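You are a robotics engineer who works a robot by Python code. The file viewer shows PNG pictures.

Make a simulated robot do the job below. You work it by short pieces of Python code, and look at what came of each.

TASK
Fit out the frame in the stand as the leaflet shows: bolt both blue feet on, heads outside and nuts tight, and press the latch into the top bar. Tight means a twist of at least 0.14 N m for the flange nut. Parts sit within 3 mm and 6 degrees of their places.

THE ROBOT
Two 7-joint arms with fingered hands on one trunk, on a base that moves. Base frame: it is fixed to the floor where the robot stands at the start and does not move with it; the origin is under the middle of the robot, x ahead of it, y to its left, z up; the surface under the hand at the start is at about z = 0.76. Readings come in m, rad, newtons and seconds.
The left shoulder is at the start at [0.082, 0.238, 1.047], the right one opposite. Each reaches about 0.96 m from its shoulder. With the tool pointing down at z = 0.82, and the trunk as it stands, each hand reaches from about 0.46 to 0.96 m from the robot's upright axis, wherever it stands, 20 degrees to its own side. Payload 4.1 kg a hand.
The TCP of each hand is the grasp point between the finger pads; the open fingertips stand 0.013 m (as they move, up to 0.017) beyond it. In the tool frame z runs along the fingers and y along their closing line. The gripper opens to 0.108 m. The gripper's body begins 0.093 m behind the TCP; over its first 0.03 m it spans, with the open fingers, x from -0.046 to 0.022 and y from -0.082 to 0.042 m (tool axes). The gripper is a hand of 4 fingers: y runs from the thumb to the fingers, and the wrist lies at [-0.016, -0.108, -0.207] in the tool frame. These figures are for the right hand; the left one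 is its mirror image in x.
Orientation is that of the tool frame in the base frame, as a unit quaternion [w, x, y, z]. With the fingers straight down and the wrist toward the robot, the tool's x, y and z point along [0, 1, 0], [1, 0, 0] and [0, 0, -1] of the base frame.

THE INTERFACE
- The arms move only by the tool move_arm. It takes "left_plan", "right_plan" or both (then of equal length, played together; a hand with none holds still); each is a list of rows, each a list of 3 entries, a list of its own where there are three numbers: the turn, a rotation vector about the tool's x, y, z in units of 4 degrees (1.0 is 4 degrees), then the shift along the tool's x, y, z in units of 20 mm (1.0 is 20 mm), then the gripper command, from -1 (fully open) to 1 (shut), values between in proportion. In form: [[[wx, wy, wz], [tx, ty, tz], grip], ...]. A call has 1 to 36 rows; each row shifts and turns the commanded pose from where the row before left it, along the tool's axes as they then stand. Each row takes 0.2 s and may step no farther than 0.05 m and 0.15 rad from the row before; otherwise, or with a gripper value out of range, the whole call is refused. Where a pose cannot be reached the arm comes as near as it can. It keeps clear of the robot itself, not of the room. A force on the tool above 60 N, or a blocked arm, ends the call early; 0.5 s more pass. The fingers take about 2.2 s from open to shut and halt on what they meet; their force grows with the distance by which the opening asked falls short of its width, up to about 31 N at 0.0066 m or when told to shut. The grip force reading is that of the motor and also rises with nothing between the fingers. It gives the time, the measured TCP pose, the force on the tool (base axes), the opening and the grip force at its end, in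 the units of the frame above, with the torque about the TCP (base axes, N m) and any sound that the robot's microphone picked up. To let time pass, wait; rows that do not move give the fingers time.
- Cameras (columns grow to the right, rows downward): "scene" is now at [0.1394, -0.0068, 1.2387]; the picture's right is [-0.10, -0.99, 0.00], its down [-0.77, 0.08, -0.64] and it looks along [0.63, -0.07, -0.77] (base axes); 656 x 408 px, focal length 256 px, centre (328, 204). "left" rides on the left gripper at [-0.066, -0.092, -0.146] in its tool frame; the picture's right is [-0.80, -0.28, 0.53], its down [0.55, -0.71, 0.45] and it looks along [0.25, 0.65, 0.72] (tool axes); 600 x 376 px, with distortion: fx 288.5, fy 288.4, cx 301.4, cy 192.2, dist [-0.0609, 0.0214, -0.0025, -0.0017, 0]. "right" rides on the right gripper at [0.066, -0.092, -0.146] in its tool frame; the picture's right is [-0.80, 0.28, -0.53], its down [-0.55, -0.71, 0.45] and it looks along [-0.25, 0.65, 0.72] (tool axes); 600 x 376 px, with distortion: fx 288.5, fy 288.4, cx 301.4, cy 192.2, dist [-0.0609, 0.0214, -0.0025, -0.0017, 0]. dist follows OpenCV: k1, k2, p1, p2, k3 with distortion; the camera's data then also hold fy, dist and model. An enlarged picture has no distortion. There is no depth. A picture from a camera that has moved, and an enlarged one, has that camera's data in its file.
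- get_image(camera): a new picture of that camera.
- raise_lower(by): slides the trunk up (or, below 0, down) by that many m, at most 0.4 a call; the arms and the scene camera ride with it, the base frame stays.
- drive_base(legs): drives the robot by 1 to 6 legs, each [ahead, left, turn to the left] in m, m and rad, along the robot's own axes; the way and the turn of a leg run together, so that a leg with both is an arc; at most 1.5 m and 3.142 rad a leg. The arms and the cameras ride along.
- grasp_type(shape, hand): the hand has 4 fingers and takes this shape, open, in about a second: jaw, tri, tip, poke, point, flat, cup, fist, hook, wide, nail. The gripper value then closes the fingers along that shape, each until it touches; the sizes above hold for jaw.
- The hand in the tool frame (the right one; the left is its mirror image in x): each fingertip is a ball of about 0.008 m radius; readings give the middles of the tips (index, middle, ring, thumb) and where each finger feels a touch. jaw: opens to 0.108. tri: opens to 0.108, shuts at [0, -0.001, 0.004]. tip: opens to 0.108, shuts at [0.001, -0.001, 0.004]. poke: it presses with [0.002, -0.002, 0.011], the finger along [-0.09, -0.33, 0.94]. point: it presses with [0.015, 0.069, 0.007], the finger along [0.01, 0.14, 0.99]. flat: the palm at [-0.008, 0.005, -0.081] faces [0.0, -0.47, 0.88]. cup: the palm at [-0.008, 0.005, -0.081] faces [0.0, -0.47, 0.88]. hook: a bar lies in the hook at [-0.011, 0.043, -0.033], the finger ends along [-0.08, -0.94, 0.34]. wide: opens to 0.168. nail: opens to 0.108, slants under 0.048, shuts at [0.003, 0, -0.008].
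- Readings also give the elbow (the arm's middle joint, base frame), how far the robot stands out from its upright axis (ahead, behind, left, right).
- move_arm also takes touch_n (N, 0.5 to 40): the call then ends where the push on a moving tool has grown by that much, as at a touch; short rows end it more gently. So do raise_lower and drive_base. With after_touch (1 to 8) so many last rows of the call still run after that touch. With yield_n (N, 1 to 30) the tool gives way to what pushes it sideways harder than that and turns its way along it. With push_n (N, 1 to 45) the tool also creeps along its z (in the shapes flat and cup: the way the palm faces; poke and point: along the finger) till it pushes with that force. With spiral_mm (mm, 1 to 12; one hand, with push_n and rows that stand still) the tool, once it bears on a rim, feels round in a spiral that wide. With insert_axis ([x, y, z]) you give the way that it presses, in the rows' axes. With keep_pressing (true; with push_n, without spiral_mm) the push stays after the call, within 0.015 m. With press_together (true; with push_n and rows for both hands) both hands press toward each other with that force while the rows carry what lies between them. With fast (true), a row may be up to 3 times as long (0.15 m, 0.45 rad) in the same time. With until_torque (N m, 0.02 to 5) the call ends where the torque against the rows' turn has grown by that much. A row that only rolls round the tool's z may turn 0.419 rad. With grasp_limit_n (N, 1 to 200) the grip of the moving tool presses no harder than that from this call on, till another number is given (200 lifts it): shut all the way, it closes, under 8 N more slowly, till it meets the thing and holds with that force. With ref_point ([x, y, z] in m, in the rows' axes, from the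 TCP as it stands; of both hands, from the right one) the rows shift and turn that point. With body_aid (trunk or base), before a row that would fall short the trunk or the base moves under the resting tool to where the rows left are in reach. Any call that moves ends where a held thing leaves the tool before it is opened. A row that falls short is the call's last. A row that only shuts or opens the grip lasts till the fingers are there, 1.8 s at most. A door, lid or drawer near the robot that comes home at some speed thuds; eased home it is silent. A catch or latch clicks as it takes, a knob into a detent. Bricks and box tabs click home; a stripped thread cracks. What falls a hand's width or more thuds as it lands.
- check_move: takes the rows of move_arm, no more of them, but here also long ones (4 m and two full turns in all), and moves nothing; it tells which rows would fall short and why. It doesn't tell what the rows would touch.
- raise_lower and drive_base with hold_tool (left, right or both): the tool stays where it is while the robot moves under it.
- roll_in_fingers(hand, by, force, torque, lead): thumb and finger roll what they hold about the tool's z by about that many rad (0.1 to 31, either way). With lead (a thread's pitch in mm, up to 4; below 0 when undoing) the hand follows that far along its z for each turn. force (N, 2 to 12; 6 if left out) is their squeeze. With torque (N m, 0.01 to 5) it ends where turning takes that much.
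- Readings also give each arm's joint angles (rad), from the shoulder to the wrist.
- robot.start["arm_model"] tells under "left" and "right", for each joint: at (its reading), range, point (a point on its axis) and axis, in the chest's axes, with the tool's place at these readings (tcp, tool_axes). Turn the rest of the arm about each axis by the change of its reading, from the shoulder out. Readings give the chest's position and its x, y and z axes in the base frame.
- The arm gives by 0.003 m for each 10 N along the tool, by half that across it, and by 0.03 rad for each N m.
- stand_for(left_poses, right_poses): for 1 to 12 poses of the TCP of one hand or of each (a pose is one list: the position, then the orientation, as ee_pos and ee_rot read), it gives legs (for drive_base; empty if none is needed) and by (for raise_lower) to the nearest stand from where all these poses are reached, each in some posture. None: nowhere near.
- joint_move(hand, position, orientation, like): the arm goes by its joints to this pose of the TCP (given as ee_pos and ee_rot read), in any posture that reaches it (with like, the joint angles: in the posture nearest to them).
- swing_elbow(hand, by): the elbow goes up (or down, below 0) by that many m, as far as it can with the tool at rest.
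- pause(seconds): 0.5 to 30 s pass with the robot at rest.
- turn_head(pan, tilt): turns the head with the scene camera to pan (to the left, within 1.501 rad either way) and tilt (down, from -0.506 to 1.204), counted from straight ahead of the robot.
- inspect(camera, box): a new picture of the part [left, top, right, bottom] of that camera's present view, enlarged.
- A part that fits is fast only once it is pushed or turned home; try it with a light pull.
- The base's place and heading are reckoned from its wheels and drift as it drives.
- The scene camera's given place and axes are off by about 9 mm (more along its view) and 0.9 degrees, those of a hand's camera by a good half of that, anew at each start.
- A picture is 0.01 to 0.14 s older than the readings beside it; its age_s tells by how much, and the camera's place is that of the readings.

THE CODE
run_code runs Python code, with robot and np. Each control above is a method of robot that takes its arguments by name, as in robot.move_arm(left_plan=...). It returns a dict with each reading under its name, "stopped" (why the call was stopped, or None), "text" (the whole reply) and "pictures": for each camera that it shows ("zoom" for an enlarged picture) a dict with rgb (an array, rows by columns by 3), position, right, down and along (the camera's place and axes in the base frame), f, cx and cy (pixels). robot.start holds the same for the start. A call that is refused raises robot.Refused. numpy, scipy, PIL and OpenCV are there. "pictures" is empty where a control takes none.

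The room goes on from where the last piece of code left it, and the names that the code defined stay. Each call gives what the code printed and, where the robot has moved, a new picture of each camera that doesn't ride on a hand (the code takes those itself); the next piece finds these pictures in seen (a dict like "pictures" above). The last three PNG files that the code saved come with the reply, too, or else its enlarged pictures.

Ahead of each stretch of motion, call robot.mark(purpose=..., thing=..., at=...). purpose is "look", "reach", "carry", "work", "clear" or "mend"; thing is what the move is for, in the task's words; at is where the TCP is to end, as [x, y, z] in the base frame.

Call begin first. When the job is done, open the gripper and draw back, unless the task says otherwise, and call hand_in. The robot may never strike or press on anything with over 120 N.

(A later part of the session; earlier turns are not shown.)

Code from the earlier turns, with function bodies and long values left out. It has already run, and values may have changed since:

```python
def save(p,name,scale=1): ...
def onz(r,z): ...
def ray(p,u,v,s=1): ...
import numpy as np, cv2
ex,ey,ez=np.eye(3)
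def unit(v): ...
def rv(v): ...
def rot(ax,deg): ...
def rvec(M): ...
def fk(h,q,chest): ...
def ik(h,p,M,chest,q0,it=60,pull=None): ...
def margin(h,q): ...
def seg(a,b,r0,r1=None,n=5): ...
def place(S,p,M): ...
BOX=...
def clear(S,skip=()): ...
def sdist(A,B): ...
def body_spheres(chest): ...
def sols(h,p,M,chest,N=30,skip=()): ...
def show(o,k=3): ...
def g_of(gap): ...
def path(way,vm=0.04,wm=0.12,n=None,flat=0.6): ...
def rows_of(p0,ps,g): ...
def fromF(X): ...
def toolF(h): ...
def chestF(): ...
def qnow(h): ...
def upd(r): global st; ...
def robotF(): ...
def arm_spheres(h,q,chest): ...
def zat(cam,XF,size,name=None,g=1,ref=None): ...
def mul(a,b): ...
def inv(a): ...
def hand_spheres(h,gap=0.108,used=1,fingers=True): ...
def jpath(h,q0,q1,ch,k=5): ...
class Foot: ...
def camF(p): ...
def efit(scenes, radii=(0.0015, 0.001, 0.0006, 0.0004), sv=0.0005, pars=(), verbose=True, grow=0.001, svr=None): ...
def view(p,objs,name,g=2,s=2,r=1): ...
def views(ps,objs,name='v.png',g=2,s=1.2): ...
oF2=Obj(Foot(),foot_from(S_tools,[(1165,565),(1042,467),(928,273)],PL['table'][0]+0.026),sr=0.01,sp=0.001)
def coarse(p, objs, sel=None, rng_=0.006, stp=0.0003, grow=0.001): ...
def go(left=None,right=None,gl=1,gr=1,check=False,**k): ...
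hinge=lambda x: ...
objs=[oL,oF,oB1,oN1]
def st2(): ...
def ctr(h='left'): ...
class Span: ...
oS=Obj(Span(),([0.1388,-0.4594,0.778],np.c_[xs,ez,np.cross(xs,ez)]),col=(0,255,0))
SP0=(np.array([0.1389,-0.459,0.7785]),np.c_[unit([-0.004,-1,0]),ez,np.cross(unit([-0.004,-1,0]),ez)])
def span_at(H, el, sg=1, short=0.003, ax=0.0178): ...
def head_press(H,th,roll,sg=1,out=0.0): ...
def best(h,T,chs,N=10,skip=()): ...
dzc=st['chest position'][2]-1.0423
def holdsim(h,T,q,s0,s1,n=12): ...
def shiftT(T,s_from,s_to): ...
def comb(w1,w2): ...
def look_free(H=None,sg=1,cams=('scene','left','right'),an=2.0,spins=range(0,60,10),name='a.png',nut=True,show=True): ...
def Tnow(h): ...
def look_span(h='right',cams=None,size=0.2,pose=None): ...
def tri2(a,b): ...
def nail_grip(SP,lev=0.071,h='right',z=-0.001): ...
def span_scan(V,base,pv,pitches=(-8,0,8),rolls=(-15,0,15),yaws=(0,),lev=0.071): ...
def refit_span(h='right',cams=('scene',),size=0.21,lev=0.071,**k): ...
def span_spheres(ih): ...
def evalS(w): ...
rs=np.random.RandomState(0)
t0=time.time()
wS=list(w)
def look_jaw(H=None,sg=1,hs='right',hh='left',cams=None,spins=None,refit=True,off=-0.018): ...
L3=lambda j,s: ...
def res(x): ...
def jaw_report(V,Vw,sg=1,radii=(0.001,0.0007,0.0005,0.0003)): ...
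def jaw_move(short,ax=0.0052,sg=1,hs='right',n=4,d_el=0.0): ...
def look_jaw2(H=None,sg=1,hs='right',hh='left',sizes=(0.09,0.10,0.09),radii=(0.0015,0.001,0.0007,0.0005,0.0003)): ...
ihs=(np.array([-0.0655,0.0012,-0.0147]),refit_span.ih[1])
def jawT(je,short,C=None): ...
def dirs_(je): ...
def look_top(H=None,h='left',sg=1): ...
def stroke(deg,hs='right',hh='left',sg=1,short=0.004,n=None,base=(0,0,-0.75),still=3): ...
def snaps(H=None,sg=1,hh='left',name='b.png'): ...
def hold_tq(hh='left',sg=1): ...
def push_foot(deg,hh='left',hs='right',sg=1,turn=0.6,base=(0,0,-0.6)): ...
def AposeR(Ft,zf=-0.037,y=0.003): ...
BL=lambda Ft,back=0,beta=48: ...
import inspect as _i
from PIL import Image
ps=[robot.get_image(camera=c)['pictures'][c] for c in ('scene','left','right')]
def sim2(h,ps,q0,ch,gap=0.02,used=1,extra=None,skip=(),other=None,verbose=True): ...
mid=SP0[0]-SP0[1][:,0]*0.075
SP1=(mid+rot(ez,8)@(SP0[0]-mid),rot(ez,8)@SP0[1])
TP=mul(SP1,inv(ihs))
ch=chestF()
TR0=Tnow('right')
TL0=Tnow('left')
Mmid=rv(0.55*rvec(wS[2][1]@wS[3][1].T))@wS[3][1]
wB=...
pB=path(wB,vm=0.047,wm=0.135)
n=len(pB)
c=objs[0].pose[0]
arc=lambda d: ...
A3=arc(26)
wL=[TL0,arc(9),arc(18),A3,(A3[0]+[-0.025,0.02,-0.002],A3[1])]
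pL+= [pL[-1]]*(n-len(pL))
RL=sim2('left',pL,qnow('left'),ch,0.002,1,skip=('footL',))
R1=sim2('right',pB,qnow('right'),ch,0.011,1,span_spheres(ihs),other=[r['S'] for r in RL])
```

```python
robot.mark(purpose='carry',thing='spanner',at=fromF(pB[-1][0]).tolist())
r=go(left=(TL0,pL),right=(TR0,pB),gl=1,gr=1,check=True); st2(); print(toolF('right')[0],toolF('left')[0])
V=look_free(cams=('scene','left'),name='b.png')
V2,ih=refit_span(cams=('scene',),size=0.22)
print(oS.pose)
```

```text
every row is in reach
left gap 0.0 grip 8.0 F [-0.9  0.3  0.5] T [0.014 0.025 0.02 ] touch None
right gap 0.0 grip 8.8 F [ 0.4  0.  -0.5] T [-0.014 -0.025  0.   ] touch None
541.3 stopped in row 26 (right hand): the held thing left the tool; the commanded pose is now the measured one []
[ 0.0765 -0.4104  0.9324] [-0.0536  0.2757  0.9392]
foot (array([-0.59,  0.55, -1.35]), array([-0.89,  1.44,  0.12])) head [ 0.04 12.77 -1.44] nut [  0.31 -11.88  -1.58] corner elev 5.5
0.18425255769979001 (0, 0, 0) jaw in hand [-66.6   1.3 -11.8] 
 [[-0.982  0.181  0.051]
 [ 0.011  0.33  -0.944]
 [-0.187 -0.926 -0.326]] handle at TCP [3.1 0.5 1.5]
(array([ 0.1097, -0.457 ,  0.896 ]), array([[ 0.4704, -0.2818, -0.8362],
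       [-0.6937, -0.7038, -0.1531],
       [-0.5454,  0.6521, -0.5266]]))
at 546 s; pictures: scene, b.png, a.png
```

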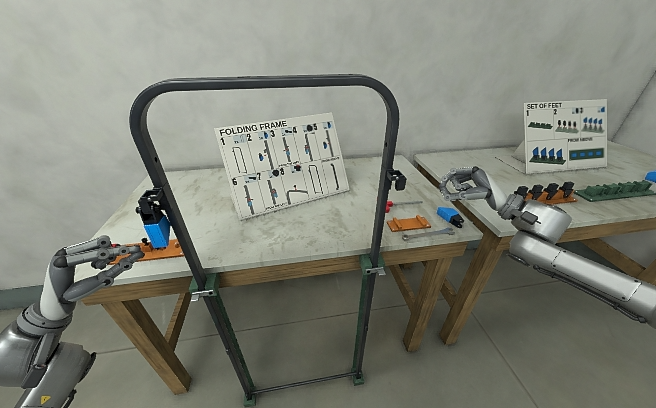

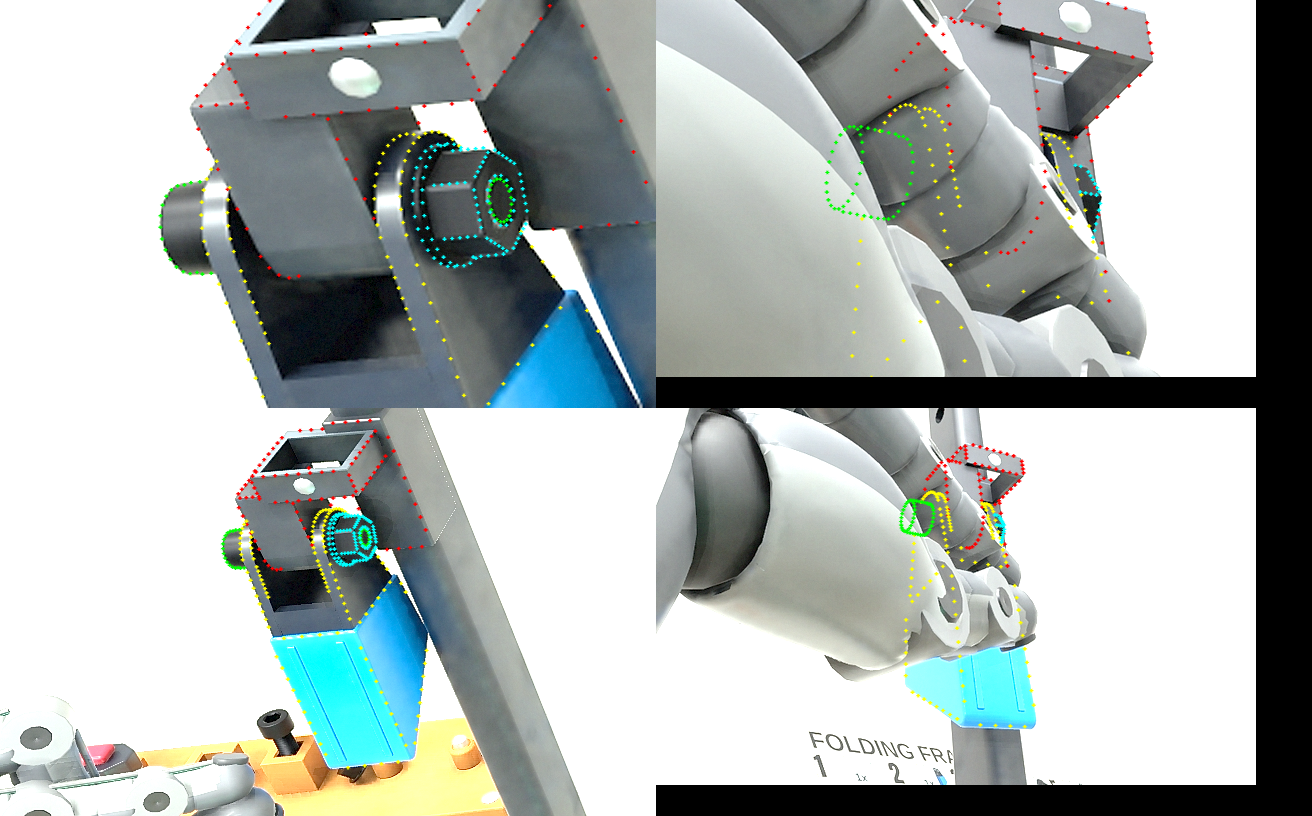

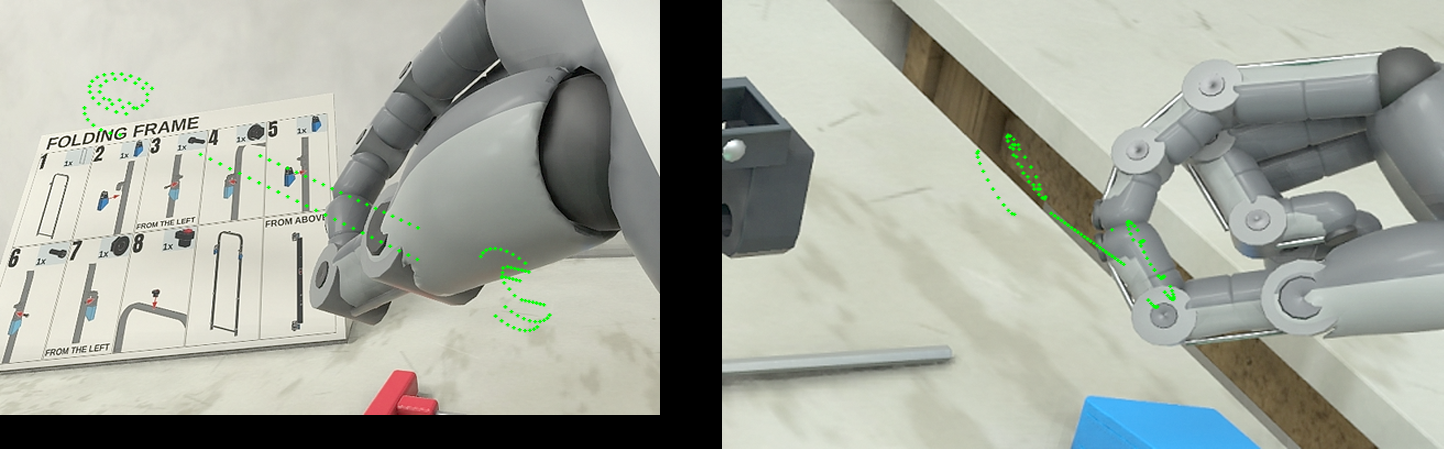

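```python
print(r['text'])
p1=zat('scene',np.array([0.12,-0.44,0.77]),0.32); save(p1,'a.png',2)
p2=zat('right',np.array([0.12,-0.44,0.77]),0.32); save(p2,'b.png',2)
p3=robot.get_image(camera='right')['pictures']['right']; save(p3,'c.png',2)
```

```text
t: 541.3
left_ee_pos: [0.432, 0.3737, 0.9392]
left_ee_rot: [0.705, 0.694, 0.146, -0.007]
left_force: [-0.8, 0.5, 0.5]
left_torque: [0.02, 0.02, 0.02]
left_finger_gap: 0.0
left_grip_force: 8.0
left_shape: tip
left_fingertips: [[-0.0022, 0.0032, 0.0034], [0.0091, -0.0039, -0.051], [0.0274, -0.0068, -0.0597], [-0.0007, -0.0097, 0.0038]]
left_joint angles: [-0.049, 0.611, 0.054, 1.878, -0.274, 0.78, 1.504]
left_elbow: [0.0745, 0.6643, 0.7307]
right_ee_pos: [0.363, -0.3212, 0.9324]
right_ee_rot: [0.014, 0.558, 0.596, 0.578]
right_force: [0.4, -0.1, -0.5]
right_torque: [-0.02, -0.02, 0.0]
right_finger_gap: 0.0
right_grip_force: 8.8
right_shape: nail
right_fingertips: [[0.0039, 0.0037, -0.0096], [-0.0088, -0.002, -0.063], [-0.0262, -0.005, -0.0711], [0.0025, -0.0072, -0.0089]]
right_joint angles: [0.41, 1.257, -0.609, 1.604, 0.438, 0.524, 1.536]
right_elbow: [-0.1724, -0.3575, 0.9395]
left joints allow a turn about the tool's z of: [5.236, -2.443]
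right joints allow a turn about the tool's z of: [3.665, -1.745]
trunk travel left (down, up): [-0.551, 0.389]
robot x, y, heading: [-0.1595, 0.2599, -0.342]
stands out: [0.716, 0.289, 0.542, 0.661]
chest position: [-0.157, 0.2577, 1.0434]
chest axes: [[0.9417, -0.3363, -0.0031], [0.3364, 0.9417, 0.0008], [0.0026, -0.0018, 1.0]]
head pan, tilt: [-0.101, 0.602]
stopped in row 26 (right hand): the held thing left the tool; the commanded pose is now the measured one
at 546 s; pictures: a.png, b.png, c.png
```

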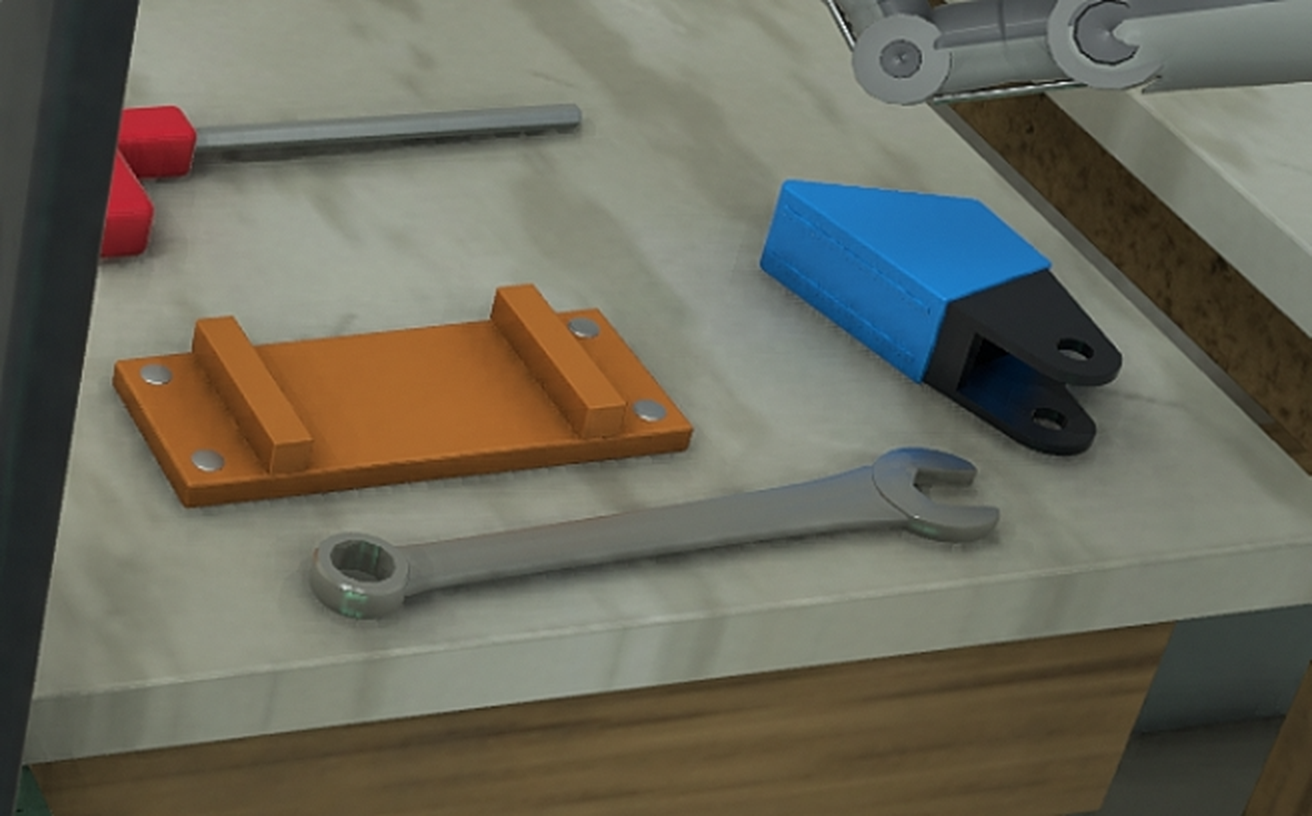

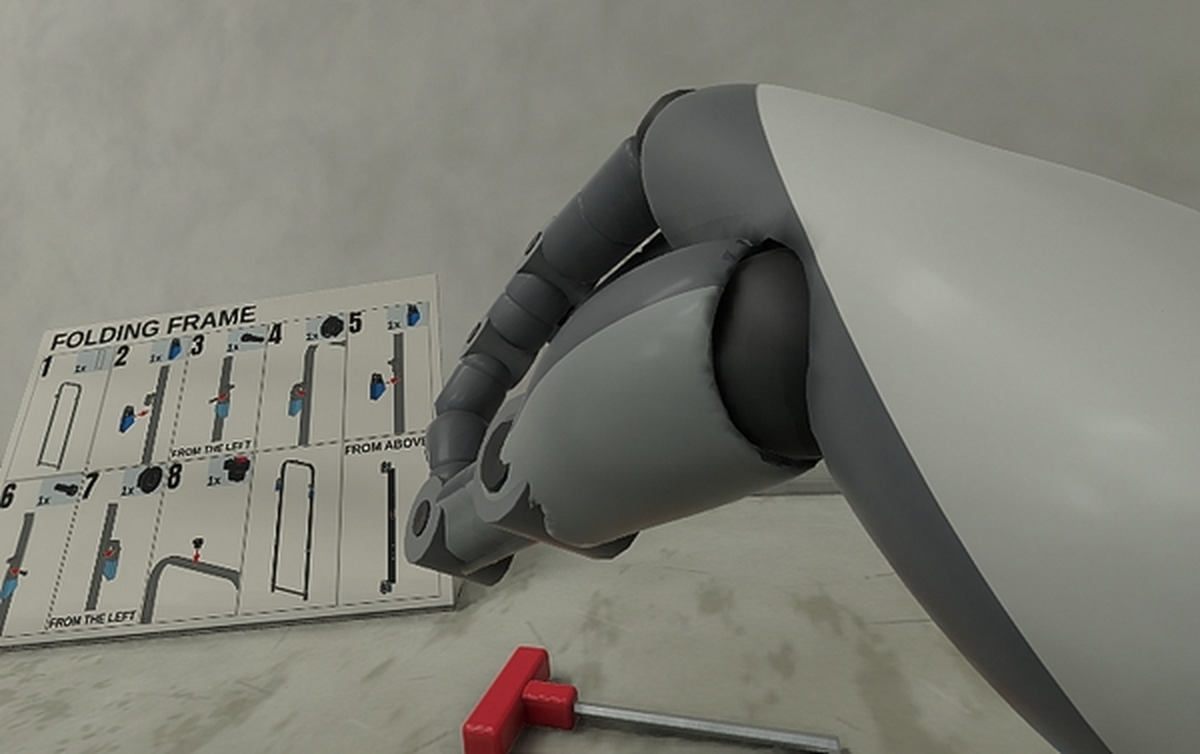

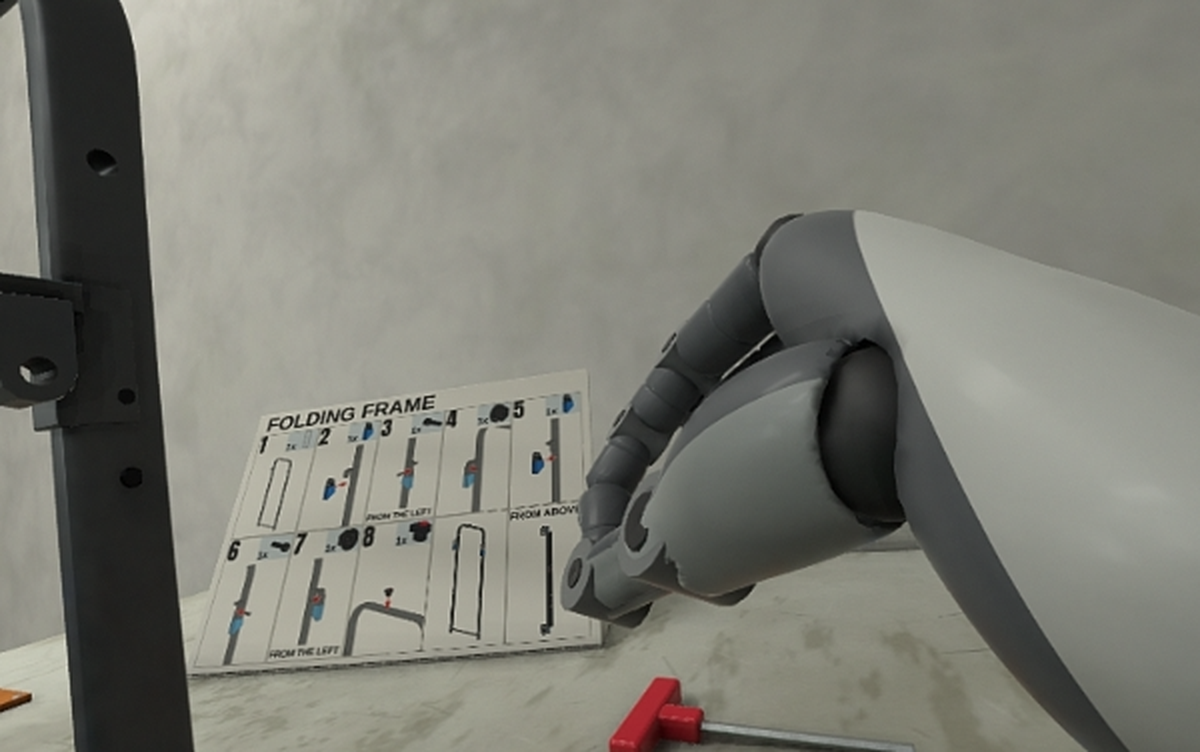

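```python
pc=camF(p1)
ring=onz(ray(pc,360/2*p1['rgb'].shape[1]/656,558/2*p1['rgb'].shape[1]/656),0.768); jaw=onz(ray(pc,945/2*p1['rgb'].shape[1]/656,482/2*p1['rgb'].shape[1]/656),0.766); print(ring,jaw,np.linalg.norm(ring-jaw))
x=unit((jaw-ring)*[1,1,0]); y=-ez; oS.pose=(np.r_[jaw[:2],0.763],np.c_[x,y,np.cross(x,y)]); oS.sp=0.004; oS.sr=0.05
F2old=(oF2.pose[0].copy(),oF2.pose[1].copy()); print('foot2',F2old)
V=[zat('scene',np.array([0.11,-0.46,0.77]),0.27)]
V[0]['sv']=0.002; V[0]['dv0'],sc=coarse(V[0],[oF2],[oF2],rng_=0.006); print('dv foot',V[0]['dv0'],sc)
d,sc=coarse(V[0],[oS],[oS],rng_=0.006); print('dv span',d,sc)
views(V,[oF2,oS],'a.png',g=1.5,s=2); print(Span.par if hasattr(Span,'par') else None)
```

```text
[ 0.0815 -0.3477  0.768 ] [ 0.0858 -0.4985  0.766 ] 0.1509506872892623
foot2 (array([ 0.1061, -0.5387,  0.7722]), array([[ 0.2123,  0.0021, -0.9772],
       [-0.9772,  0.0009, -0.2123],
       [ 0.0004,  1.    ,  0.0022]]))
dv foot [ 0.0001 -0.0012  0.0005] 0.7671575685966981
dv span [-0.0006 -0.0005 -0.0007] 0.4660106442273553
{'th': 2.8, 'hw': np.float64(6.838134908136119), 'rh': np.float64(14.769992249271185), 'ch': np.float64(-1.4004972776580626), 'tip': np.float64(10.19985817802293), 'L': np.float64(150.96010864070576), 'rr': np.float64(10.17134353456225), 'tr': np.float64(4.480831581221566), 'w0': 5.8, 'w1': np.float64(7.968334820329738), 'tb': 2.0, 'ja': 15.0}
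at 546 s; pictures: none, as the robot has not moved
```

View a.png

```text
The path a.png is not an absolute path, it should start with `/`. Maybe you meant /a.png?
```

```python
oF2.fit=False
efit([(V,[oF2,oS])],grow=-0.002,radii=(0.0012,0.0008,0.0005),verbose=True); oF2.fit=True
views(V,[oF2,oS],'b.png',g=1.5,s=2.0); print(oS.pose); SPT=(oS.pose[0].copy(),oS.pose[1].copy())
import os; print(os.getcwd(),os.path.exists('b.png'))
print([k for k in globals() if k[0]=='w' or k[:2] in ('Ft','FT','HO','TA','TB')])
```

```text
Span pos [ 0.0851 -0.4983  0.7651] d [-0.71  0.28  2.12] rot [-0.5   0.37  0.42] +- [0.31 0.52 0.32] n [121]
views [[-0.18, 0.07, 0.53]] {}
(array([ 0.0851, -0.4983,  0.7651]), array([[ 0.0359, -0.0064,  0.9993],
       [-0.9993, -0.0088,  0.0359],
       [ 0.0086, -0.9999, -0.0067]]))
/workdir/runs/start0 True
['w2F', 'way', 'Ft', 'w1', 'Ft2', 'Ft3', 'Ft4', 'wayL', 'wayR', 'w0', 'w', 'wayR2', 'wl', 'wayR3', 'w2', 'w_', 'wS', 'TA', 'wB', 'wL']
at 546 s; pictures: none, as the robot has not moved
```

```python
view(V[0],[oF2,oS],'c.png',g=1.5,s=2)
for k in ['Ft','Ft2','Ft3','Ft4']:
    v=globals()[k]; print(k,np.round(v[0],3),np.round(v[1],2).tolist())
print(robotF(),dzc,qnow('left'),qnow('right'))
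o=sols('right',*AposeR(oF2.pose),chestF()); show(o,4)
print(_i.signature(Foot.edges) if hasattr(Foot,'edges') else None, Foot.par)
```

```text
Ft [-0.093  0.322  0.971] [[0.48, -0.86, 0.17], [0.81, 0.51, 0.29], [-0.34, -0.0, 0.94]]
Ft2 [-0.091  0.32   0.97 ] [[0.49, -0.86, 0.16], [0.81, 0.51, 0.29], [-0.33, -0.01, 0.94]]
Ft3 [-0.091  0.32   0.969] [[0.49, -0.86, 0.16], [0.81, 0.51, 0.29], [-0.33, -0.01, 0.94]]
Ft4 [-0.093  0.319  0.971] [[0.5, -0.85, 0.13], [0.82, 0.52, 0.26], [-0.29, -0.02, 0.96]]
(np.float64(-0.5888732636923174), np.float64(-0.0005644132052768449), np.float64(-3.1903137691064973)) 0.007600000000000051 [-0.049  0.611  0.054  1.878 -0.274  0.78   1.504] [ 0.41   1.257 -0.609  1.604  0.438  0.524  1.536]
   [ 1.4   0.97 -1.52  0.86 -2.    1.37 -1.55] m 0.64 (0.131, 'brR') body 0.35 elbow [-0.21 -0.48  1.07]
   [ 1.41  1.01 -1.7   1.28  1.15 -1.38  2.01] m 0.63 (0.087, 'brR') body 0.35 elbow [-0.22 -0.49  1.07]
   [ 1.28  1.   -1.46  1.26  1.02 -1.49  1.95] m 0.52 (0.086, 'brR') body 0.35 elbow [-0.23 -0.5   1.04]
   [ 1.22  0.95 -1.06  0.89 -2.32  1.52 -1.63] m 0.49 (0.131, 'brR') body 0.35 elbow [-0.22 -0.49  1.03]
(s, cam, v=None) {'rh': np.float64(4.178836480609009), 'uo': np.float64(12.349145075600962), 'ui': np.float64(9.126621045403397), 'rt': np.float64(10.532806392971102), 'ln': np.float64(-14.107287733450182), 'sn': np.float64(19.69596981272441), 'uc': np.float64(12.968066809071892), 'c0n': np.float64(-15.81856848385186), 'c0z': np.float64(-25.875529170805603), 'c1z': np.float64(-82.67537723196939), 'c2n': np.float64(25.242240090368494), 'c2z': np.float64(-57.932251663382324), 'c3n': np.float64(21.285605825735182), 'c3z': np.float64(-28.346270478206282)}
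at 546 s; pictures: c.png
```

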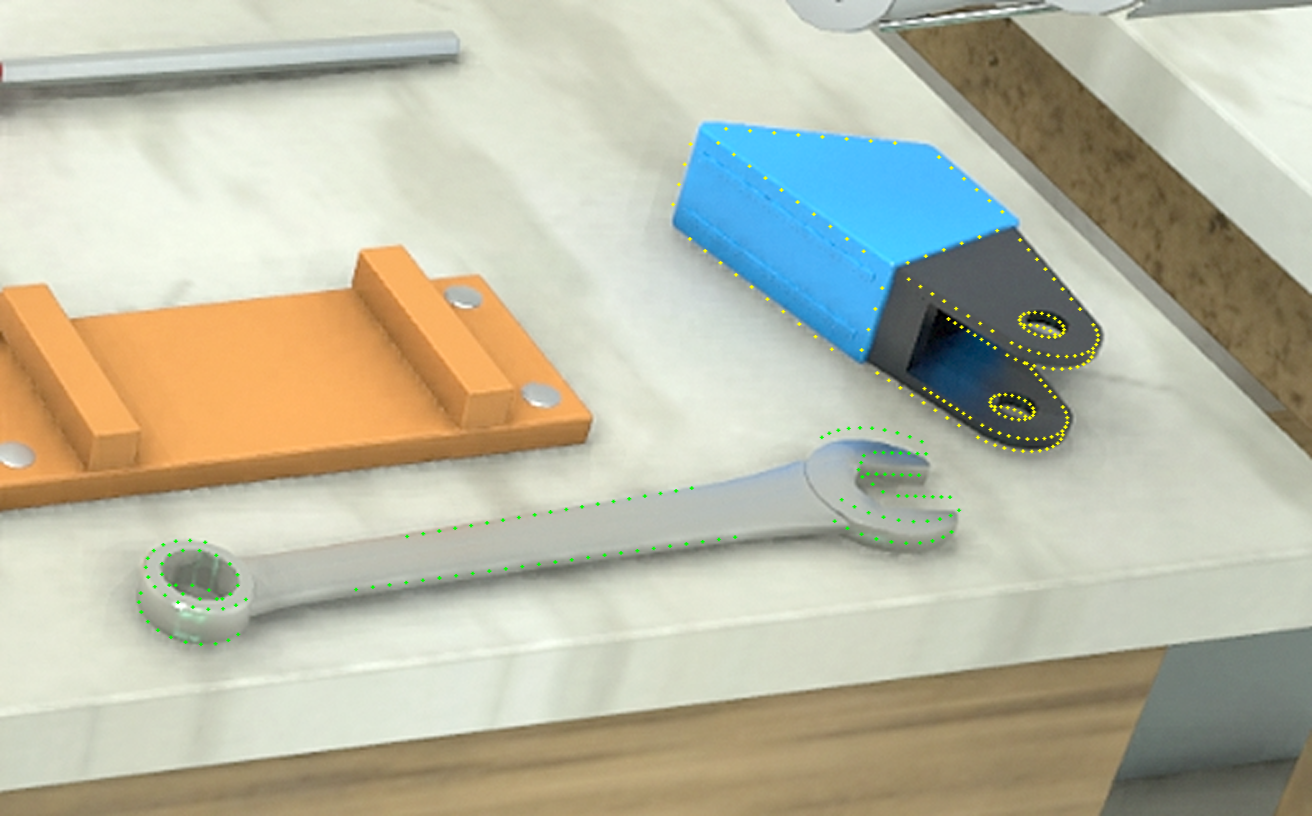

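```python
from scipy.spatial.transform import Rotation as Rot
import time
ch=chestF(); qL0=qnow('left'); qR0=qnow('right'); AP=AposeR(oF2.pose)
qRp=ik('right',*AP,ch,np.array([1.41,1.01,-1.7,1.28,1.15,-1.38,2.01]))[0]
qLm=np.array([0.64,0.39,-0.92,1.59,-2.14,-0.59,0.66])
camp=camF(robot.get_image(camera='scene')['pictures']['scene'])['position']
def ho_eval(Ft,qr=None,ql=None,verbose=False):
    A=AposeR(Ft); B=BL(Ft)
    qr,er=ik('right',*A,ch,qRp if qr is None else qr,it=40)
    if er>0.002: return 50+er,None,None
    ql,el=ik('left',*B,ch,qL0 if ql is None else ql,it=40)
    if el>0.002: return 40+el,None,None
    SR=arm_spheres('right',qr,ch); SL=arm_spheres('left',ql,ch); HR_=place(hand_spheres('right',0.035,1),*A); HL_=place(hand_spheres('left',0.026,2),*B)
    mu=min(sdist(SR,np.vstack([SL,HL_])),sdist(SL,HR_)); c=clear(np.vstack([SR,SL,HR_,HL_]))[0]; b=sdist(np.vstack([SR[4:],SL[4:],HR_,HL_]),body_spheres(ch))
    mr,ml=margin('right',qr),margin('left',ql); tr=np.abs(qr-qRp).max()+0.3*np.abs(qr-qRp).sum(); tl=np.abs(ql-qL0).max()+0.3*np.abs(ql-qL0).sum(); tm=np.abs(ql-qLm).max()+0.3*np.abs(ql-qLm).sum()
    X=Ft[0]+Ft[1]@[0,0,-0.05]; ry=seg(camp,X+unit(camp-X)*0.05,0.001,n=25); vis=sdist(ry,np.vstack([SR[8:],SL[8:],HR_,HL_]))
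    cost_=0.3*tr+0.2*tl+0.15*tm+5*hinge(0.45-mr)+5*hinge(0.45-ml)+30*hinge(0.06-mu)+30*hinge(0.07-c)+30*hinge(0.10-b)+30*hinge(0.02-vis)
    if verbose: print('cost %.2f'%cost_,'m %.2f %.2f'%(mr,ml),'mu %.3f c %.3f b %.3f vis %.3f'%(mu,c,b,vis),'tr %.1f tl %.1f tm %.1f'%(tr,tl,tm),qr.round(2),ql.round(2),Ft[0].round(3),Ft[1].round(2).tolist())
    return cost_,qr,ql
rs=np.random.RandomState(0); res=[]; t0=time.time()
while time.time()-t0<35:
    Ft=(np.array([rs.uniform(-0.22,-0.05),rs.uniform(-0.25,0.12),rs.uniform(0.85,1.1)]),Rot.random(random_state=rs).as_matrix())
    if AposeR(Ft)[1][1,2]<-0.3 or BL(Ft)[1][1,2]>0.3: continue
    c_,qr,ql=ho_eval(Ft)
    if qr is not None: res.append((c_,Ft,qr,ql))
res.sort(key=lambda x:x[0]); print(len(res))
for x in res[:6]: ho_eval(x[1],x[2],x[3],True)
```

```text
Traceback (most recent call last):
  File "code241", line 7, in <module>
    camp=camF(robot.get_image(camera='scene')['pictures']['scene'])['position']
         ~~~~^^^^^^^^^^^^^^^^^^^^^^^^^^^^^^^^^^^^^^^^^^^^^^^^^^^^^^
KeyError: 'cam'
at 546 s; pictures: none, as the robot has not moved
```

```python
camp=camF(V[0])['position']; print(camp)
def ho_eval(Ft,qr=None,ql=None,verbose=False):
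    A=AposeR(Ft); B=BL(Ft)
    qr,er=ik('right',*A,ch,qRp if qr is None else qr,it=40)
    if er>0.002: return 50+er,None,None
    ql,el=ik('left',*B,ch,qL0 if ql is None else ql,it=40)
    if el>0.002: return 40+el,None,None
    SR=arm_spheres('right',qr,ch); SL=arm_spheres('left',ql,ch); HR_=place(hand_spheres('right',0.035,1),*A); HL_=place(hand_spheres('left',0.026,2),*B)
    mu=min(sdist(SR,np.vstack([SL,HL_])),sdist(SL,HR_)); c=clear(np.vstack([SR,SL,HR_,HL_]))[0]; b=sdist(np.vstack([SR[4:],SL[4:],HR_,HL_]),body_spheres(ch))
    mr,ml=margin('right',qr),margin('left',ql); tr=np.abs(qr-qRp).max()+0.3*np.abs(qr-qRp).sum(); tl=np.abs(ql-qL0).max()+0.3*np.abs(ql-qL0).sum(); tm=np.abs(ql-qLm).max()+0.3*np.abs(ql-qLm).sum()
    X=Ft[0]+Ft[1]@[0,0,-0.05]; ry=seg(camp,X+unit(camp-X)*0.05,0.001,n=25); vis=sdist(ry,np.vstack([SR[8:],SL[8:],HR_,HL_]))
    cost_=0.3*tr+0.2*tl+0.15*tm+5*hinge(0.45-mr)+5*hinge(0.45-ml)+30*hinge(0.06-mu)+30*hinge(0.07-c)+30*hinge(0.10-b)+30*hinge(0.02-vis)
    if verbose: print('cost %.2f'%cost_,'m %.2f %.2f'%(mr,ml),'mu %.3f c %.3f b %.3f vis %.3f'%(mu,c,b,vis),'tr %.1f tl %.1f tm %.1f'%(tr,tl,tm),qr.round(2),ql.round(2),Ft[0].round(3),Ft[1].round(2).tolist())
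    return cost_,qr,ql
rs=np.random.RandomState(0); res=[]; t0=time.time()
while time.time()-t0<35:
    Ft=(np.array([rs.uniform(-0.22,-0.05),rs.uniform(-0.25,0.12),rs.uniform(0.85,1.1)]),Rot.random(random_state=rs).as_matrix())
    if AposeR(Ft)[1][1,2]<-0.3 or BL(Ft)[1][1,2]>0.3: continue
    c_,qr,ql=ho_eval(Ft)
    if qr is not None: res.append((c_,Ft,qr,ql))
res.sort(key=lambda x:x[0]); print(len(res))
for x in res[:6]: ho_eval(x[1],x[2],x[3],True)
```

```text
[-0.4534 -0.0199  1.2769]
289
cost 3.82 m 0.44 0.44 mu 0.028 c 0.123 b 0.101 vis 0.023 tr 6.0 tl 2.1 tm 3.5 [ 0.14  0.1  -0.61  1.86 -2.42 -1.21  2.52] [ 0.31  0.35 -0.6   1.99 -0.69  0.31  2.56] [-0.112 -0.133  0.961] [[-0.53, -0.84, 0.12], [-0.39, 0.12, -0.91], [0.75, -0.53, -0.4]]
cost 3.92 m 0.44 0.43 mu 0.018 c 0.168 b 0.100 vis 0.033 tr 5.4 tl 1.9 tm 3.4 [ 0.28  0.41 -1.    1.83 -2.15 -1.5   2.56] [-0.03  0.18 -0.59  2.09 -0.92  0.23  2.41] [-0.133 -0.122  0.9  ] [[-0.38, -0.85, 0.36], [-0.53, -0.12, -0.84], [0.76, -0.51, -0.41]]
cost 4.30 m 0.32 0.52 mu 0.039 c 0.031 b 0.233 vis 0.007 tr 1.7 tl 3.0 tm 2.4 [ 1.71  0.93 -1.37  2.19  1.5  -1.68  1.76] [ 1.26  0.85 -1.1   2.   -1.74  0.75  0.54] [-0.067 -0.175  0.936] [[0.93, 0.3, -0.22], [-0.26, 0.1, -0.96], [-0.27, 0.95, 0.17]]
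cost 4.44 m 0.46 0.47 mu -0.002 c 0.081 b 0.133 vis 0.015 tr 5.5 tl 1.1 tm 3.9 [ 0.33  0.17 -0.98  1.56 -2.25 -1.24  2.54] [-0.14  0.31 -0.45  2.05 -0.11  0.39  1.93] [-0.079  0.018  0.86 ] [[-0.24, -0.89, 0.38], [-0.36, -0.28, -0.89], [0.9, -0.35, -0.26]]
cost 4.64 m 0.52 0.42 mu -0.003 c 0.149 b 0.094 vis 0.021 tr 5.4 tl 1.2 tm 3.8 [ 0.42  0.34 -1.2   1.68 -2.27 -1.48  2.45] [-0.26  0.24 -0.53  2.09 -0.22  0.58  1.77] [-0.155 -0.016  0.876] [[-0.41, -0.79, 0.44], [-0.36, -0.31, -0.88], [0.84, -0.52, -0.16]]
cost 4.77 m 0.36 0.41 mu 0.025 c 0.135 b 0.088 vis 0.024 tr 5.9 tl 2.2 tm 3.4 [-0.17  0.18 -0.56  2.16 -2.14 -0.82  2.32] [ 0.21  0.26 -0.85  2.1  -0.55 -0.16  2.52] [-0.134 -0.19   0.912] [[-0.14, -0.99, 0.02], [-0.4, 0.04, -0.92], [0.91, -0.13, -0.4]]
at 546 s; pictures: none, as the robot has not moved
```

```python
AinF=AposeR((np.zeros(3),np.eye(3)))
def ho_search(qpick,T=25,seed=0):
    global qRp
    qRp=qpick; rs=np.random.RandomState(seed); res=[]; t0=time.time()
    while time.time()-t0<T*0.5:
        q=qpick+rs.randn(7)*0.7
        if margin('right',q)<0.3: continue
        x,Rt=fk('right',q,ch)[:2]
        if not(-0.25<x[0]<-0.04 and -0.35<x[1]<0.2 and 0.8<x[2]<1.15): continue
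        Ft=mul((x,Rt),inv(AinF)); c_,qr,ql=ho_eval(Ft,q,qL0 if rs.rand()<0.5 else qLm)
        if qr is not None: res.append([c_,Ft,qr,ql])
    res.sort(key=lambda x:x[0]); res=res[:4]
    while time.time()-t0<T:
        for x in res:
            s=rs.choice([0.3,1,2]); Ft=(x[1][0]+rs.randn(3)*0.015*s,rv(rs.randn(3)*0.08*s)@x[1][1]); c_,qr,ql=ho_eval(Ft,x[2]+rs.randn(7)*0.05*s,x[3]+rs.randn(7)*0.05*s)
            if c_<x[0]: x[:]=[c_,Ft,qr,ql]
    res.sort(key=lambda x:x[0])
    for x in res: ho_eval(x[1],x[2],x[3],True)
    return res
qa=ik('right',*AP,ch,np.array([1.41,1.01,-1.7,1.28,1.15,-1.38,2.01]))[0]; qb=ik('right',*AP,ch,np.array([1.4,0.97,-1.52,0.86,-2.,1.37,-1.55]))[0]
resA=ho_search(qa,28); resB=ho_search(qb,22)
```

```text
cost 2.17 m 0.48 0.52 mu 0.039 c 0.078 b 0.212 vis 0.016 tr 2.0 tl 2.7 tm 1.9 [ 1.88  0.53 -1.98  1.92  2.09 -1.53  1.38] [ 0.76  0.72 -1.21  1.99 -1.36  0.39  0.44] [-0.167 -0.192  0.816] [[0.52, 0.84, 0.15], [-0.4, 0.4, -0.82], [-0.75, 0.37, 0.55]]
cost 2.21 m 0.46 0.46 mu 0.039 c 0.074 b 0.228 vis 0.015 tr 2.0 tl 2.7 tm 2.1 [ 2.    0.61 -1.94  1.99  2.04 -1.55  1.39] [ 0.63  0.57 -0.79  2.05 -1.74  0.79  0.69] [-0.141 -0.194  0.874] [[0.65, 0.75, 0.11], [-0.35, 0.43, -0.83], [-0.67, 0.5, 0.54]]
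cost 2.77 m 0.48 0.46 mu 0.039 c 0.078 b 0.175 vis 0.016 tr 1.7 tl 4.3 tm 4.2 [ 1.63  0.64 -0.87  2.04  1.79 -1.43  1.95] [ 2.12  1.37 -1.62  2.05 -0.9   1.43  0.3 ] [-0.151  0.065  1.042] [[0.81, 0.56, -0.17], [0.14, -0.47, -0.87], [-0.57, 0.68, -0.46]]
cost 2.83 m 0.46 0.41 mu 0.039 c 0.069 b 0.179 vis 0.013 tr 1.7 tl 3.3 tm 3.9 [ 1.56  0.55 -0.91  2.05  1.72 -1.48  2.04] [ 1.43  1.32 -0.91  2.11 -1.07  1.6   0.41] [-0.161  0.079  0.991] [[0.78, 0.58, -0.23], [0.07, -0.44, -0.89], [-0.62, 0.68, -0.39]]
cost 2.85 m 0.45 0.45 mu 0.039 c 0.070 b 0.197 vis 0.016 tr 2.2 tl 4.0 tm 4.2 [ 1.37  0.81 -1.47  2.06 -1.07  0.69 -1.34] [ 1.84  1.01 -1.83  2.07 -0.73  1.48  0.12] [-0.287  0.056  0.877] [[0.33, 0.65, -0.69], [0.14, -0.75, -0.64], [-0.93, 0.12, -0.34]]
cost 2.86 m 0.49 0.44 mu 0.039 c 0.068 b 0.179 vis 0.015 tr 2.2 tl 3.4 tm 4.1 [ 0.93  0.44 -0.77  1.87 -1.17  1.51 -1.3 ] [ 1.61  1.07 -1.48  2.08 -0.57  1.56  0.54] [-0.299  0.035  0.936] [[0.12, 0.85, -0.51], [0.26, -0.52, -0.81], [-0.96, -0.04, -0.28]]
cost 2.91 m 0.56 0.47 mu 0.039 c 0.070 b 0.183 vis 0.011 tr 1.9 tl 4.5 tm 3.7 [ 1.74  1.01 -1.16  1.95 -1.57  1.21 -1.39] [ 2.3   1.1  -1.87  2.04 -1.14  0.97  0.2 ] [-0.096 -0.047  1.016] [[0.96, 0.13, -0.23], [-0.13, -0.54, -0.83], [-0.23, 0.83, -0.51]]
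cost 2.99 m 0.46 0.46 mu 0.039 c 0.076 b 0.146 vis 0.017 tr 2.3 tl 4.7 tm 4.4 [ 2.15  1.76 -1.57  1.95 -1.18  1.55 -1.35] [ 2.17  0.28 -1.44  0.97 -0.74  1.54 -0.61] [-0.188 -0.332  1.112] [[0.52, -0.09, -0.85], [-0.71, -0.61, -0.37], [-0.48, 0.79, -0.38]]
at 546 s; pictures: none, as the robot has not moved
```

```python
qRp=qa; HO=resA[1][1]; qRh,qLh=resA[1][2],resA[1][3]
TR0=Tnow('right'); TL0=Tnow('left'); qR0=qnow('right'); qL0=qnow('left')
pre=(AP[0]+[0,0,0.05],AP[1]); qpre=ik('right',*pre,ch,qa)[0]
jp=jpath('right',qR0,qpre,ch,4); print([j[0].round(3) for j in jp])
Mi=lambda A,B,t:rv(t*rvec(B@A.T))@A
wP=[TR0,(np.array([0.115,-0.485,0.895]),Mi(TR0[1],AP[1],0.55)),pre,AP]
print(np.degrees(np.linalg.norm(rvec(AP[1]@TR0[1].T))))
pP=path(wP,vm=0.03,wm=0.135); R1=sim2('right',pP,qR0,ch,0.064,1); print([round(float(r['m']),2) for r in R1])
foot_S=np.array([[0,0,0,0.017],[0.002,0,-0.022,0.022],[0.004,0,-0.045,0.024],[0.002,0,-0.065,0.022],[-0.01,0,-0.076,0.015]])
fS_R=place(foot_S,*inv(AinF))
AH=AposeR(HO); print(np.degrees(np.linalg.norm(rvec(AH[1]@AP[1].T))))
wC=[AP,(AP[0]+[-0.004,0,0.04],AP[1]),(np.array([0.02,-0.46,0.865]),Mi(AP[1],AH[1],0.3)),(np.array([-0.10,-0.33,0.865]),Mi(AP[1],AH[1],0.7)),AH]
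pC=path(wC,vm=0.04,wm=0.13); R2=sim2('right',pC,R1[-1]['q'],ch,0.035,1,fS_R); print([round(float(r['m']),2) for r in R2]); print([round(float(r['ca'][0]),3) for r in R2])
BLpre=BL(HO,0.045); qLp=ik('left',*BLpre,ch,qLh)[0]; print(qLp.round(2),np.degrees(np.linalg.norm(rvec(BLpre[1]@TL0[1].T))))
jp=jpath('left',qL0,qLp,ch,5); print([j[0].round(3) for j in jp])
```

```text
[array([ 0.071, -0.413,  0.935]), array([ 0.187, -0.424,  0.837]), array([ 0.204, -0.462,  0.774]), array([ 0.143, -0.534,  0.825])]
116.21297038290277
right n 24 err 0.0001 margin 0.29 arm (0.072, 'brR', 17) hand (0.005, 'table', 23) obj (9.0, '', 0) body 0.349 mutual 9.000 maxdq 0.18 q end [ 1.07  0.9  -1.02  1.21  0.74 -1.65  1.79]
[0.91, 0.89, 0.85, 0.81, 0.77, 0.73, 0.7, 0.67, 0.65, 0.63, 0.63, 0.64, 0.67, 0.73, 0.58, 0.46, 0.38, 0.32, 0.29, 0.29, 0.3, 0.33, 0.35, 0.36]
88.36390409291843
right n 19 err 0.0001 margin 0.02 arm (-0.003, 'brR', 11) hand (-0.032, 'brR', 9) obj (-0.001, 'table', 0) body 0.292 mutual 9.000 maxdq 0.15 q end [ 1.6   0.69 -1.45  2.    1.86 -1.99  1.56]
[0.34, 0.31, 0.28, 0.21, 0.12, 0.03, 0.04, 0.04, 0.04, 0.04, 0.04, 0.05, 0.02, 0.03, 0.03, 0.03, 0.02, 0.02, 0.02]
[0.082, 0.076, 0.073, 0.063, 0.047, 0.029, 0.017, 0.014, 0.016, 0.013, 0.006, -0.003, 0.001, 0.007, 0.029, 0.059, 0.081, 0.078, 0.076]
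[ 0.56  0.66 -0.76  2.16 -1.72  0.78  0.68] 132.45684905022105
[array([-0.059,  0.274,  0.942]), array([-0.07 ,  0.131,  0.927]), array([-0.102,  0.022,  0.903]), array([-0.14 , -0.054,  0.873]), array([-0.174, -0.103,  0.845])]
at 546 s; pictures: 1210_zoom.png, 1211_zoom.png
```

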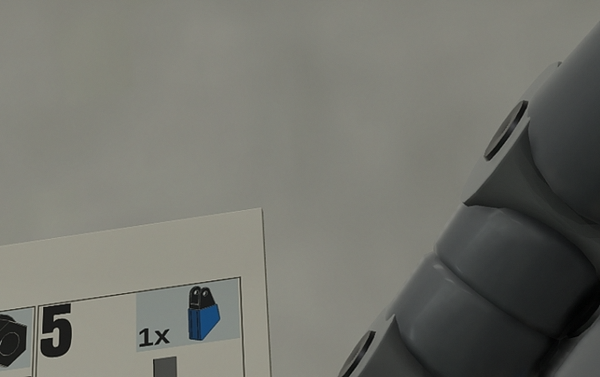

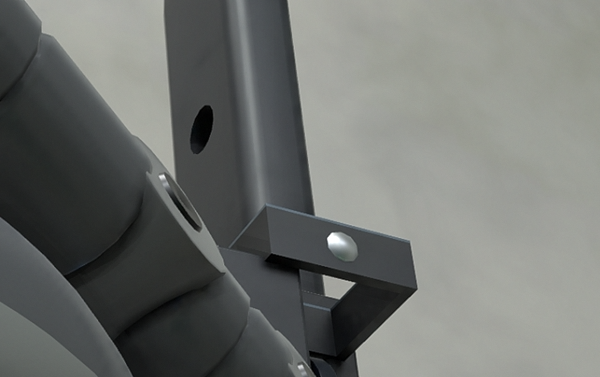

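```python
def ev2(h,way,q0,ch,gap=0.03,used=1,extra=None,skip=(),other=None,vm=0.05,wm=0.2,ends=(2,2),want=0.04,mw=0.25):
    ps=path(way,vm=vm,wm=wm); R_=sim2(h,ps,q0,ch,gap,used,extra,skip,other,verbose=False); n=len(R_); i=np.arange(n)
    need=np.minimum(want,np.minimum(0.003+0.012*i if ends[0] else 9,0.003+0.012*(n-1-i) if ends[1] else 9))
    A=lambda k:np.array([r[k][0] for r in R_])
    c=6*sum(np.linalg.norm(b[0]-a[0]) for a,b in zip(way,way[1:]))+0.05*n+0.15*sum(np.abs(a['q']-b['q']).max() for a,b in zip(R_,R_[1:]))+10*hinge(mw-min(r['m'] for r in R_))+300*max(r['e'] for r in R_)
    c+=60*hinge(want+0.01-A('ca').min())+80*hinge((need-A('ch')).max())+80*hinge((need-A('co')).max())+30*hinge(0.09-min(r['b'] for r in R_))+60*hinge(0.04-min(r['mu'] for r in R_))
    return c,R_
def opt2(h,way,q0,ch,T=30,free=None,endc=None,seed=1,**k):
    free=free or list(range(1,len(way)-1)); rs=np.random.RandomState(seed); f=lambda w:(lambda c,R_:c+(endc(R_[-1]) if endc else 0))(*ev2(h,w,q0,ch,**k)); best=list(way); cb=f(best); c0=cb; t0=time.time(); it=0
    while time.time()-t0<T:
        w=list(best); sc=rs.choice([0.3,1,2]); it+=1
        for j in rs.choice(free,rs.randint(1,min(2,len(free))+1),replace=False): w[j]=(w[j][0]+rs.randn(3)*0.015*sc,rv(rs.randn(3)*0.12*sc)@w[j][1])
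        c=f(w)
        if c<cb: best,cb=w,c
    print('iters',it,'cost %.2f -> %.2f'%(c0,cb),[w[0].round(3).tolist() for w in best]); return best
qP=R1[-1]['q']
jp=jpath('right',qP,qRh,ch,5); print([j[0].round(3) for j in jp])
wC=[AP,(AP[0]+[-0.004,-0.004,0.04],AP[1]),(np.array([-0.0,-0.54,0.85]),jp[1][1]),(np.array([-0.14,-0.40,0.85]),jp[3][1]),AH]
wC=opt2('right',wC,qP,ch,T=45,free=[2,3],gap=0.035,extra=fS_R,ends=(1,0))
pC=path(wC,vm=0.04,wm=0.13); R2=sim2('right',pC,qP,ch,0.035,1,fS_R); print([round(float(r['m']),2) for r in R2]); print([round(float(min(r['ca'][0],r['ch'][0])),3) for r in R2])
```

```text
[array([ 0.143, -0.534,  0.775]), array([ 0.153, -0.337,  0.804]), array([ 0.083, -0.199,  0.822]), array([-0.026, -0.144,  0.832]), array([-0.141, -0.163,  0.853])]
iters 258 cost 10.83 -> 6.81 [[0.143, -0.534, 0.775], [0.139, -0.538, 0.815], [-0.038, -0.507, 0.83], [-0.166, -0.357, 0.83], [-0.141, -0.163, 0.853]]
right n 20 err 0.0002 margin 0.11 arm (0.063, 'brR', 12) hand (0.015, 'table', 0) obj (-0.001, 'table', 0) body 0.263 mutual 9.000 maxdq 0.39 q end [ 1.74  0.69 -1.62  2.    1.91 -1.84  1.51]
[0.34, 0.31, 0.29, 0.28, 0.28, 0.29, 0.31, 0.27, 0.16, 0.14, 0.14, 0.11, 0.12, 0.12, 0.13, 0.15, 0.17, 0.18, 0.17, 0.17]
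[0.015, 0.036, 0.047, 0.052, 0.055, 0.058, 0.077, 0.089, 0.07, 0.061, 0.072, 0.068, 0.063, 0.063, 0.067, 0.067, 0.07, 0.07, 0.072, 0.074]
at 546 s; pictures: none, as the robot has not moved
```

```python
print(clear(place(hand_spheres('left',0.108,3),*TL0)),clear(place(hand_spheres('right',0.108,3),*TR0)))
wP=[TR0,(np.array([0.115,-0.485,0.895]),Mi(TR0[1],AP[1],0.55)),(AP[0]+[0,0,0.04],AP[1])]
pP=path(wP,vm=0.03,wm=0.135); print(len(pP))
print(robot.check_move(right_plan=rows_of(TR0,pP+[AP],g_of(0.06)))['text'][:600])
robot.mark(purpose='reach',thing='right blue foot',at=fromF(AP[0]).tolist())
upd(robot.grasp_type(shape='tip',hand='right'))
r=go(right=(TR0,pP),gr=g_of(0.06)); st2(); print(qnow('right'),toolF('right')[0])
oF2.sp=0.004
V=[zat('right',oF2.pose[0]+oF2.pose[1]@[0,0,-0.04],0.17),zat('scene',oF2.pose[0]+oF2.pose[1]@[0,0,-0.04],0.17)]
for p in V: p['sv']=0.002; p['dv0'],sc=coarse(p,[oF2],[oF2],rng_=0.006); print(p['dv0'],sc)
views(V,[oF2],'a.png',g=1.5,s=1.1)
```

```text
(0.008, 'footL') (0.121, 'table')
19
every row is in reach
right fingertips at the last pose, as now bent (base frame): [[0.394, -0.46, 0.783], [0.382, -0.453, 0.838], [0.364, -0.449, 0.846], [0.393, -0.45, 0.784]]
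left gap 0.0 grip 7.4 F [-0.3  0.4  0.8] T [ 0.055  0.027 -0.01 ] touch None
right gap 0.0594 grip 0.1 F [-0.6  1.1  0.6] T [-0.043  0.039  0.   ] touch None
552.5 None []
[ 1.087  0.935 -0.96   1.267  0.742 -1.737  1.763] [ 0.1399 -0.5324  0.8156]
[-0.0006  0.0008 -0.0007] 0.8216642728242721
[ 0.0001 -0.0012  0.0005] 0.7129131429648309
at 555 s; pictures: scene, a.png
```

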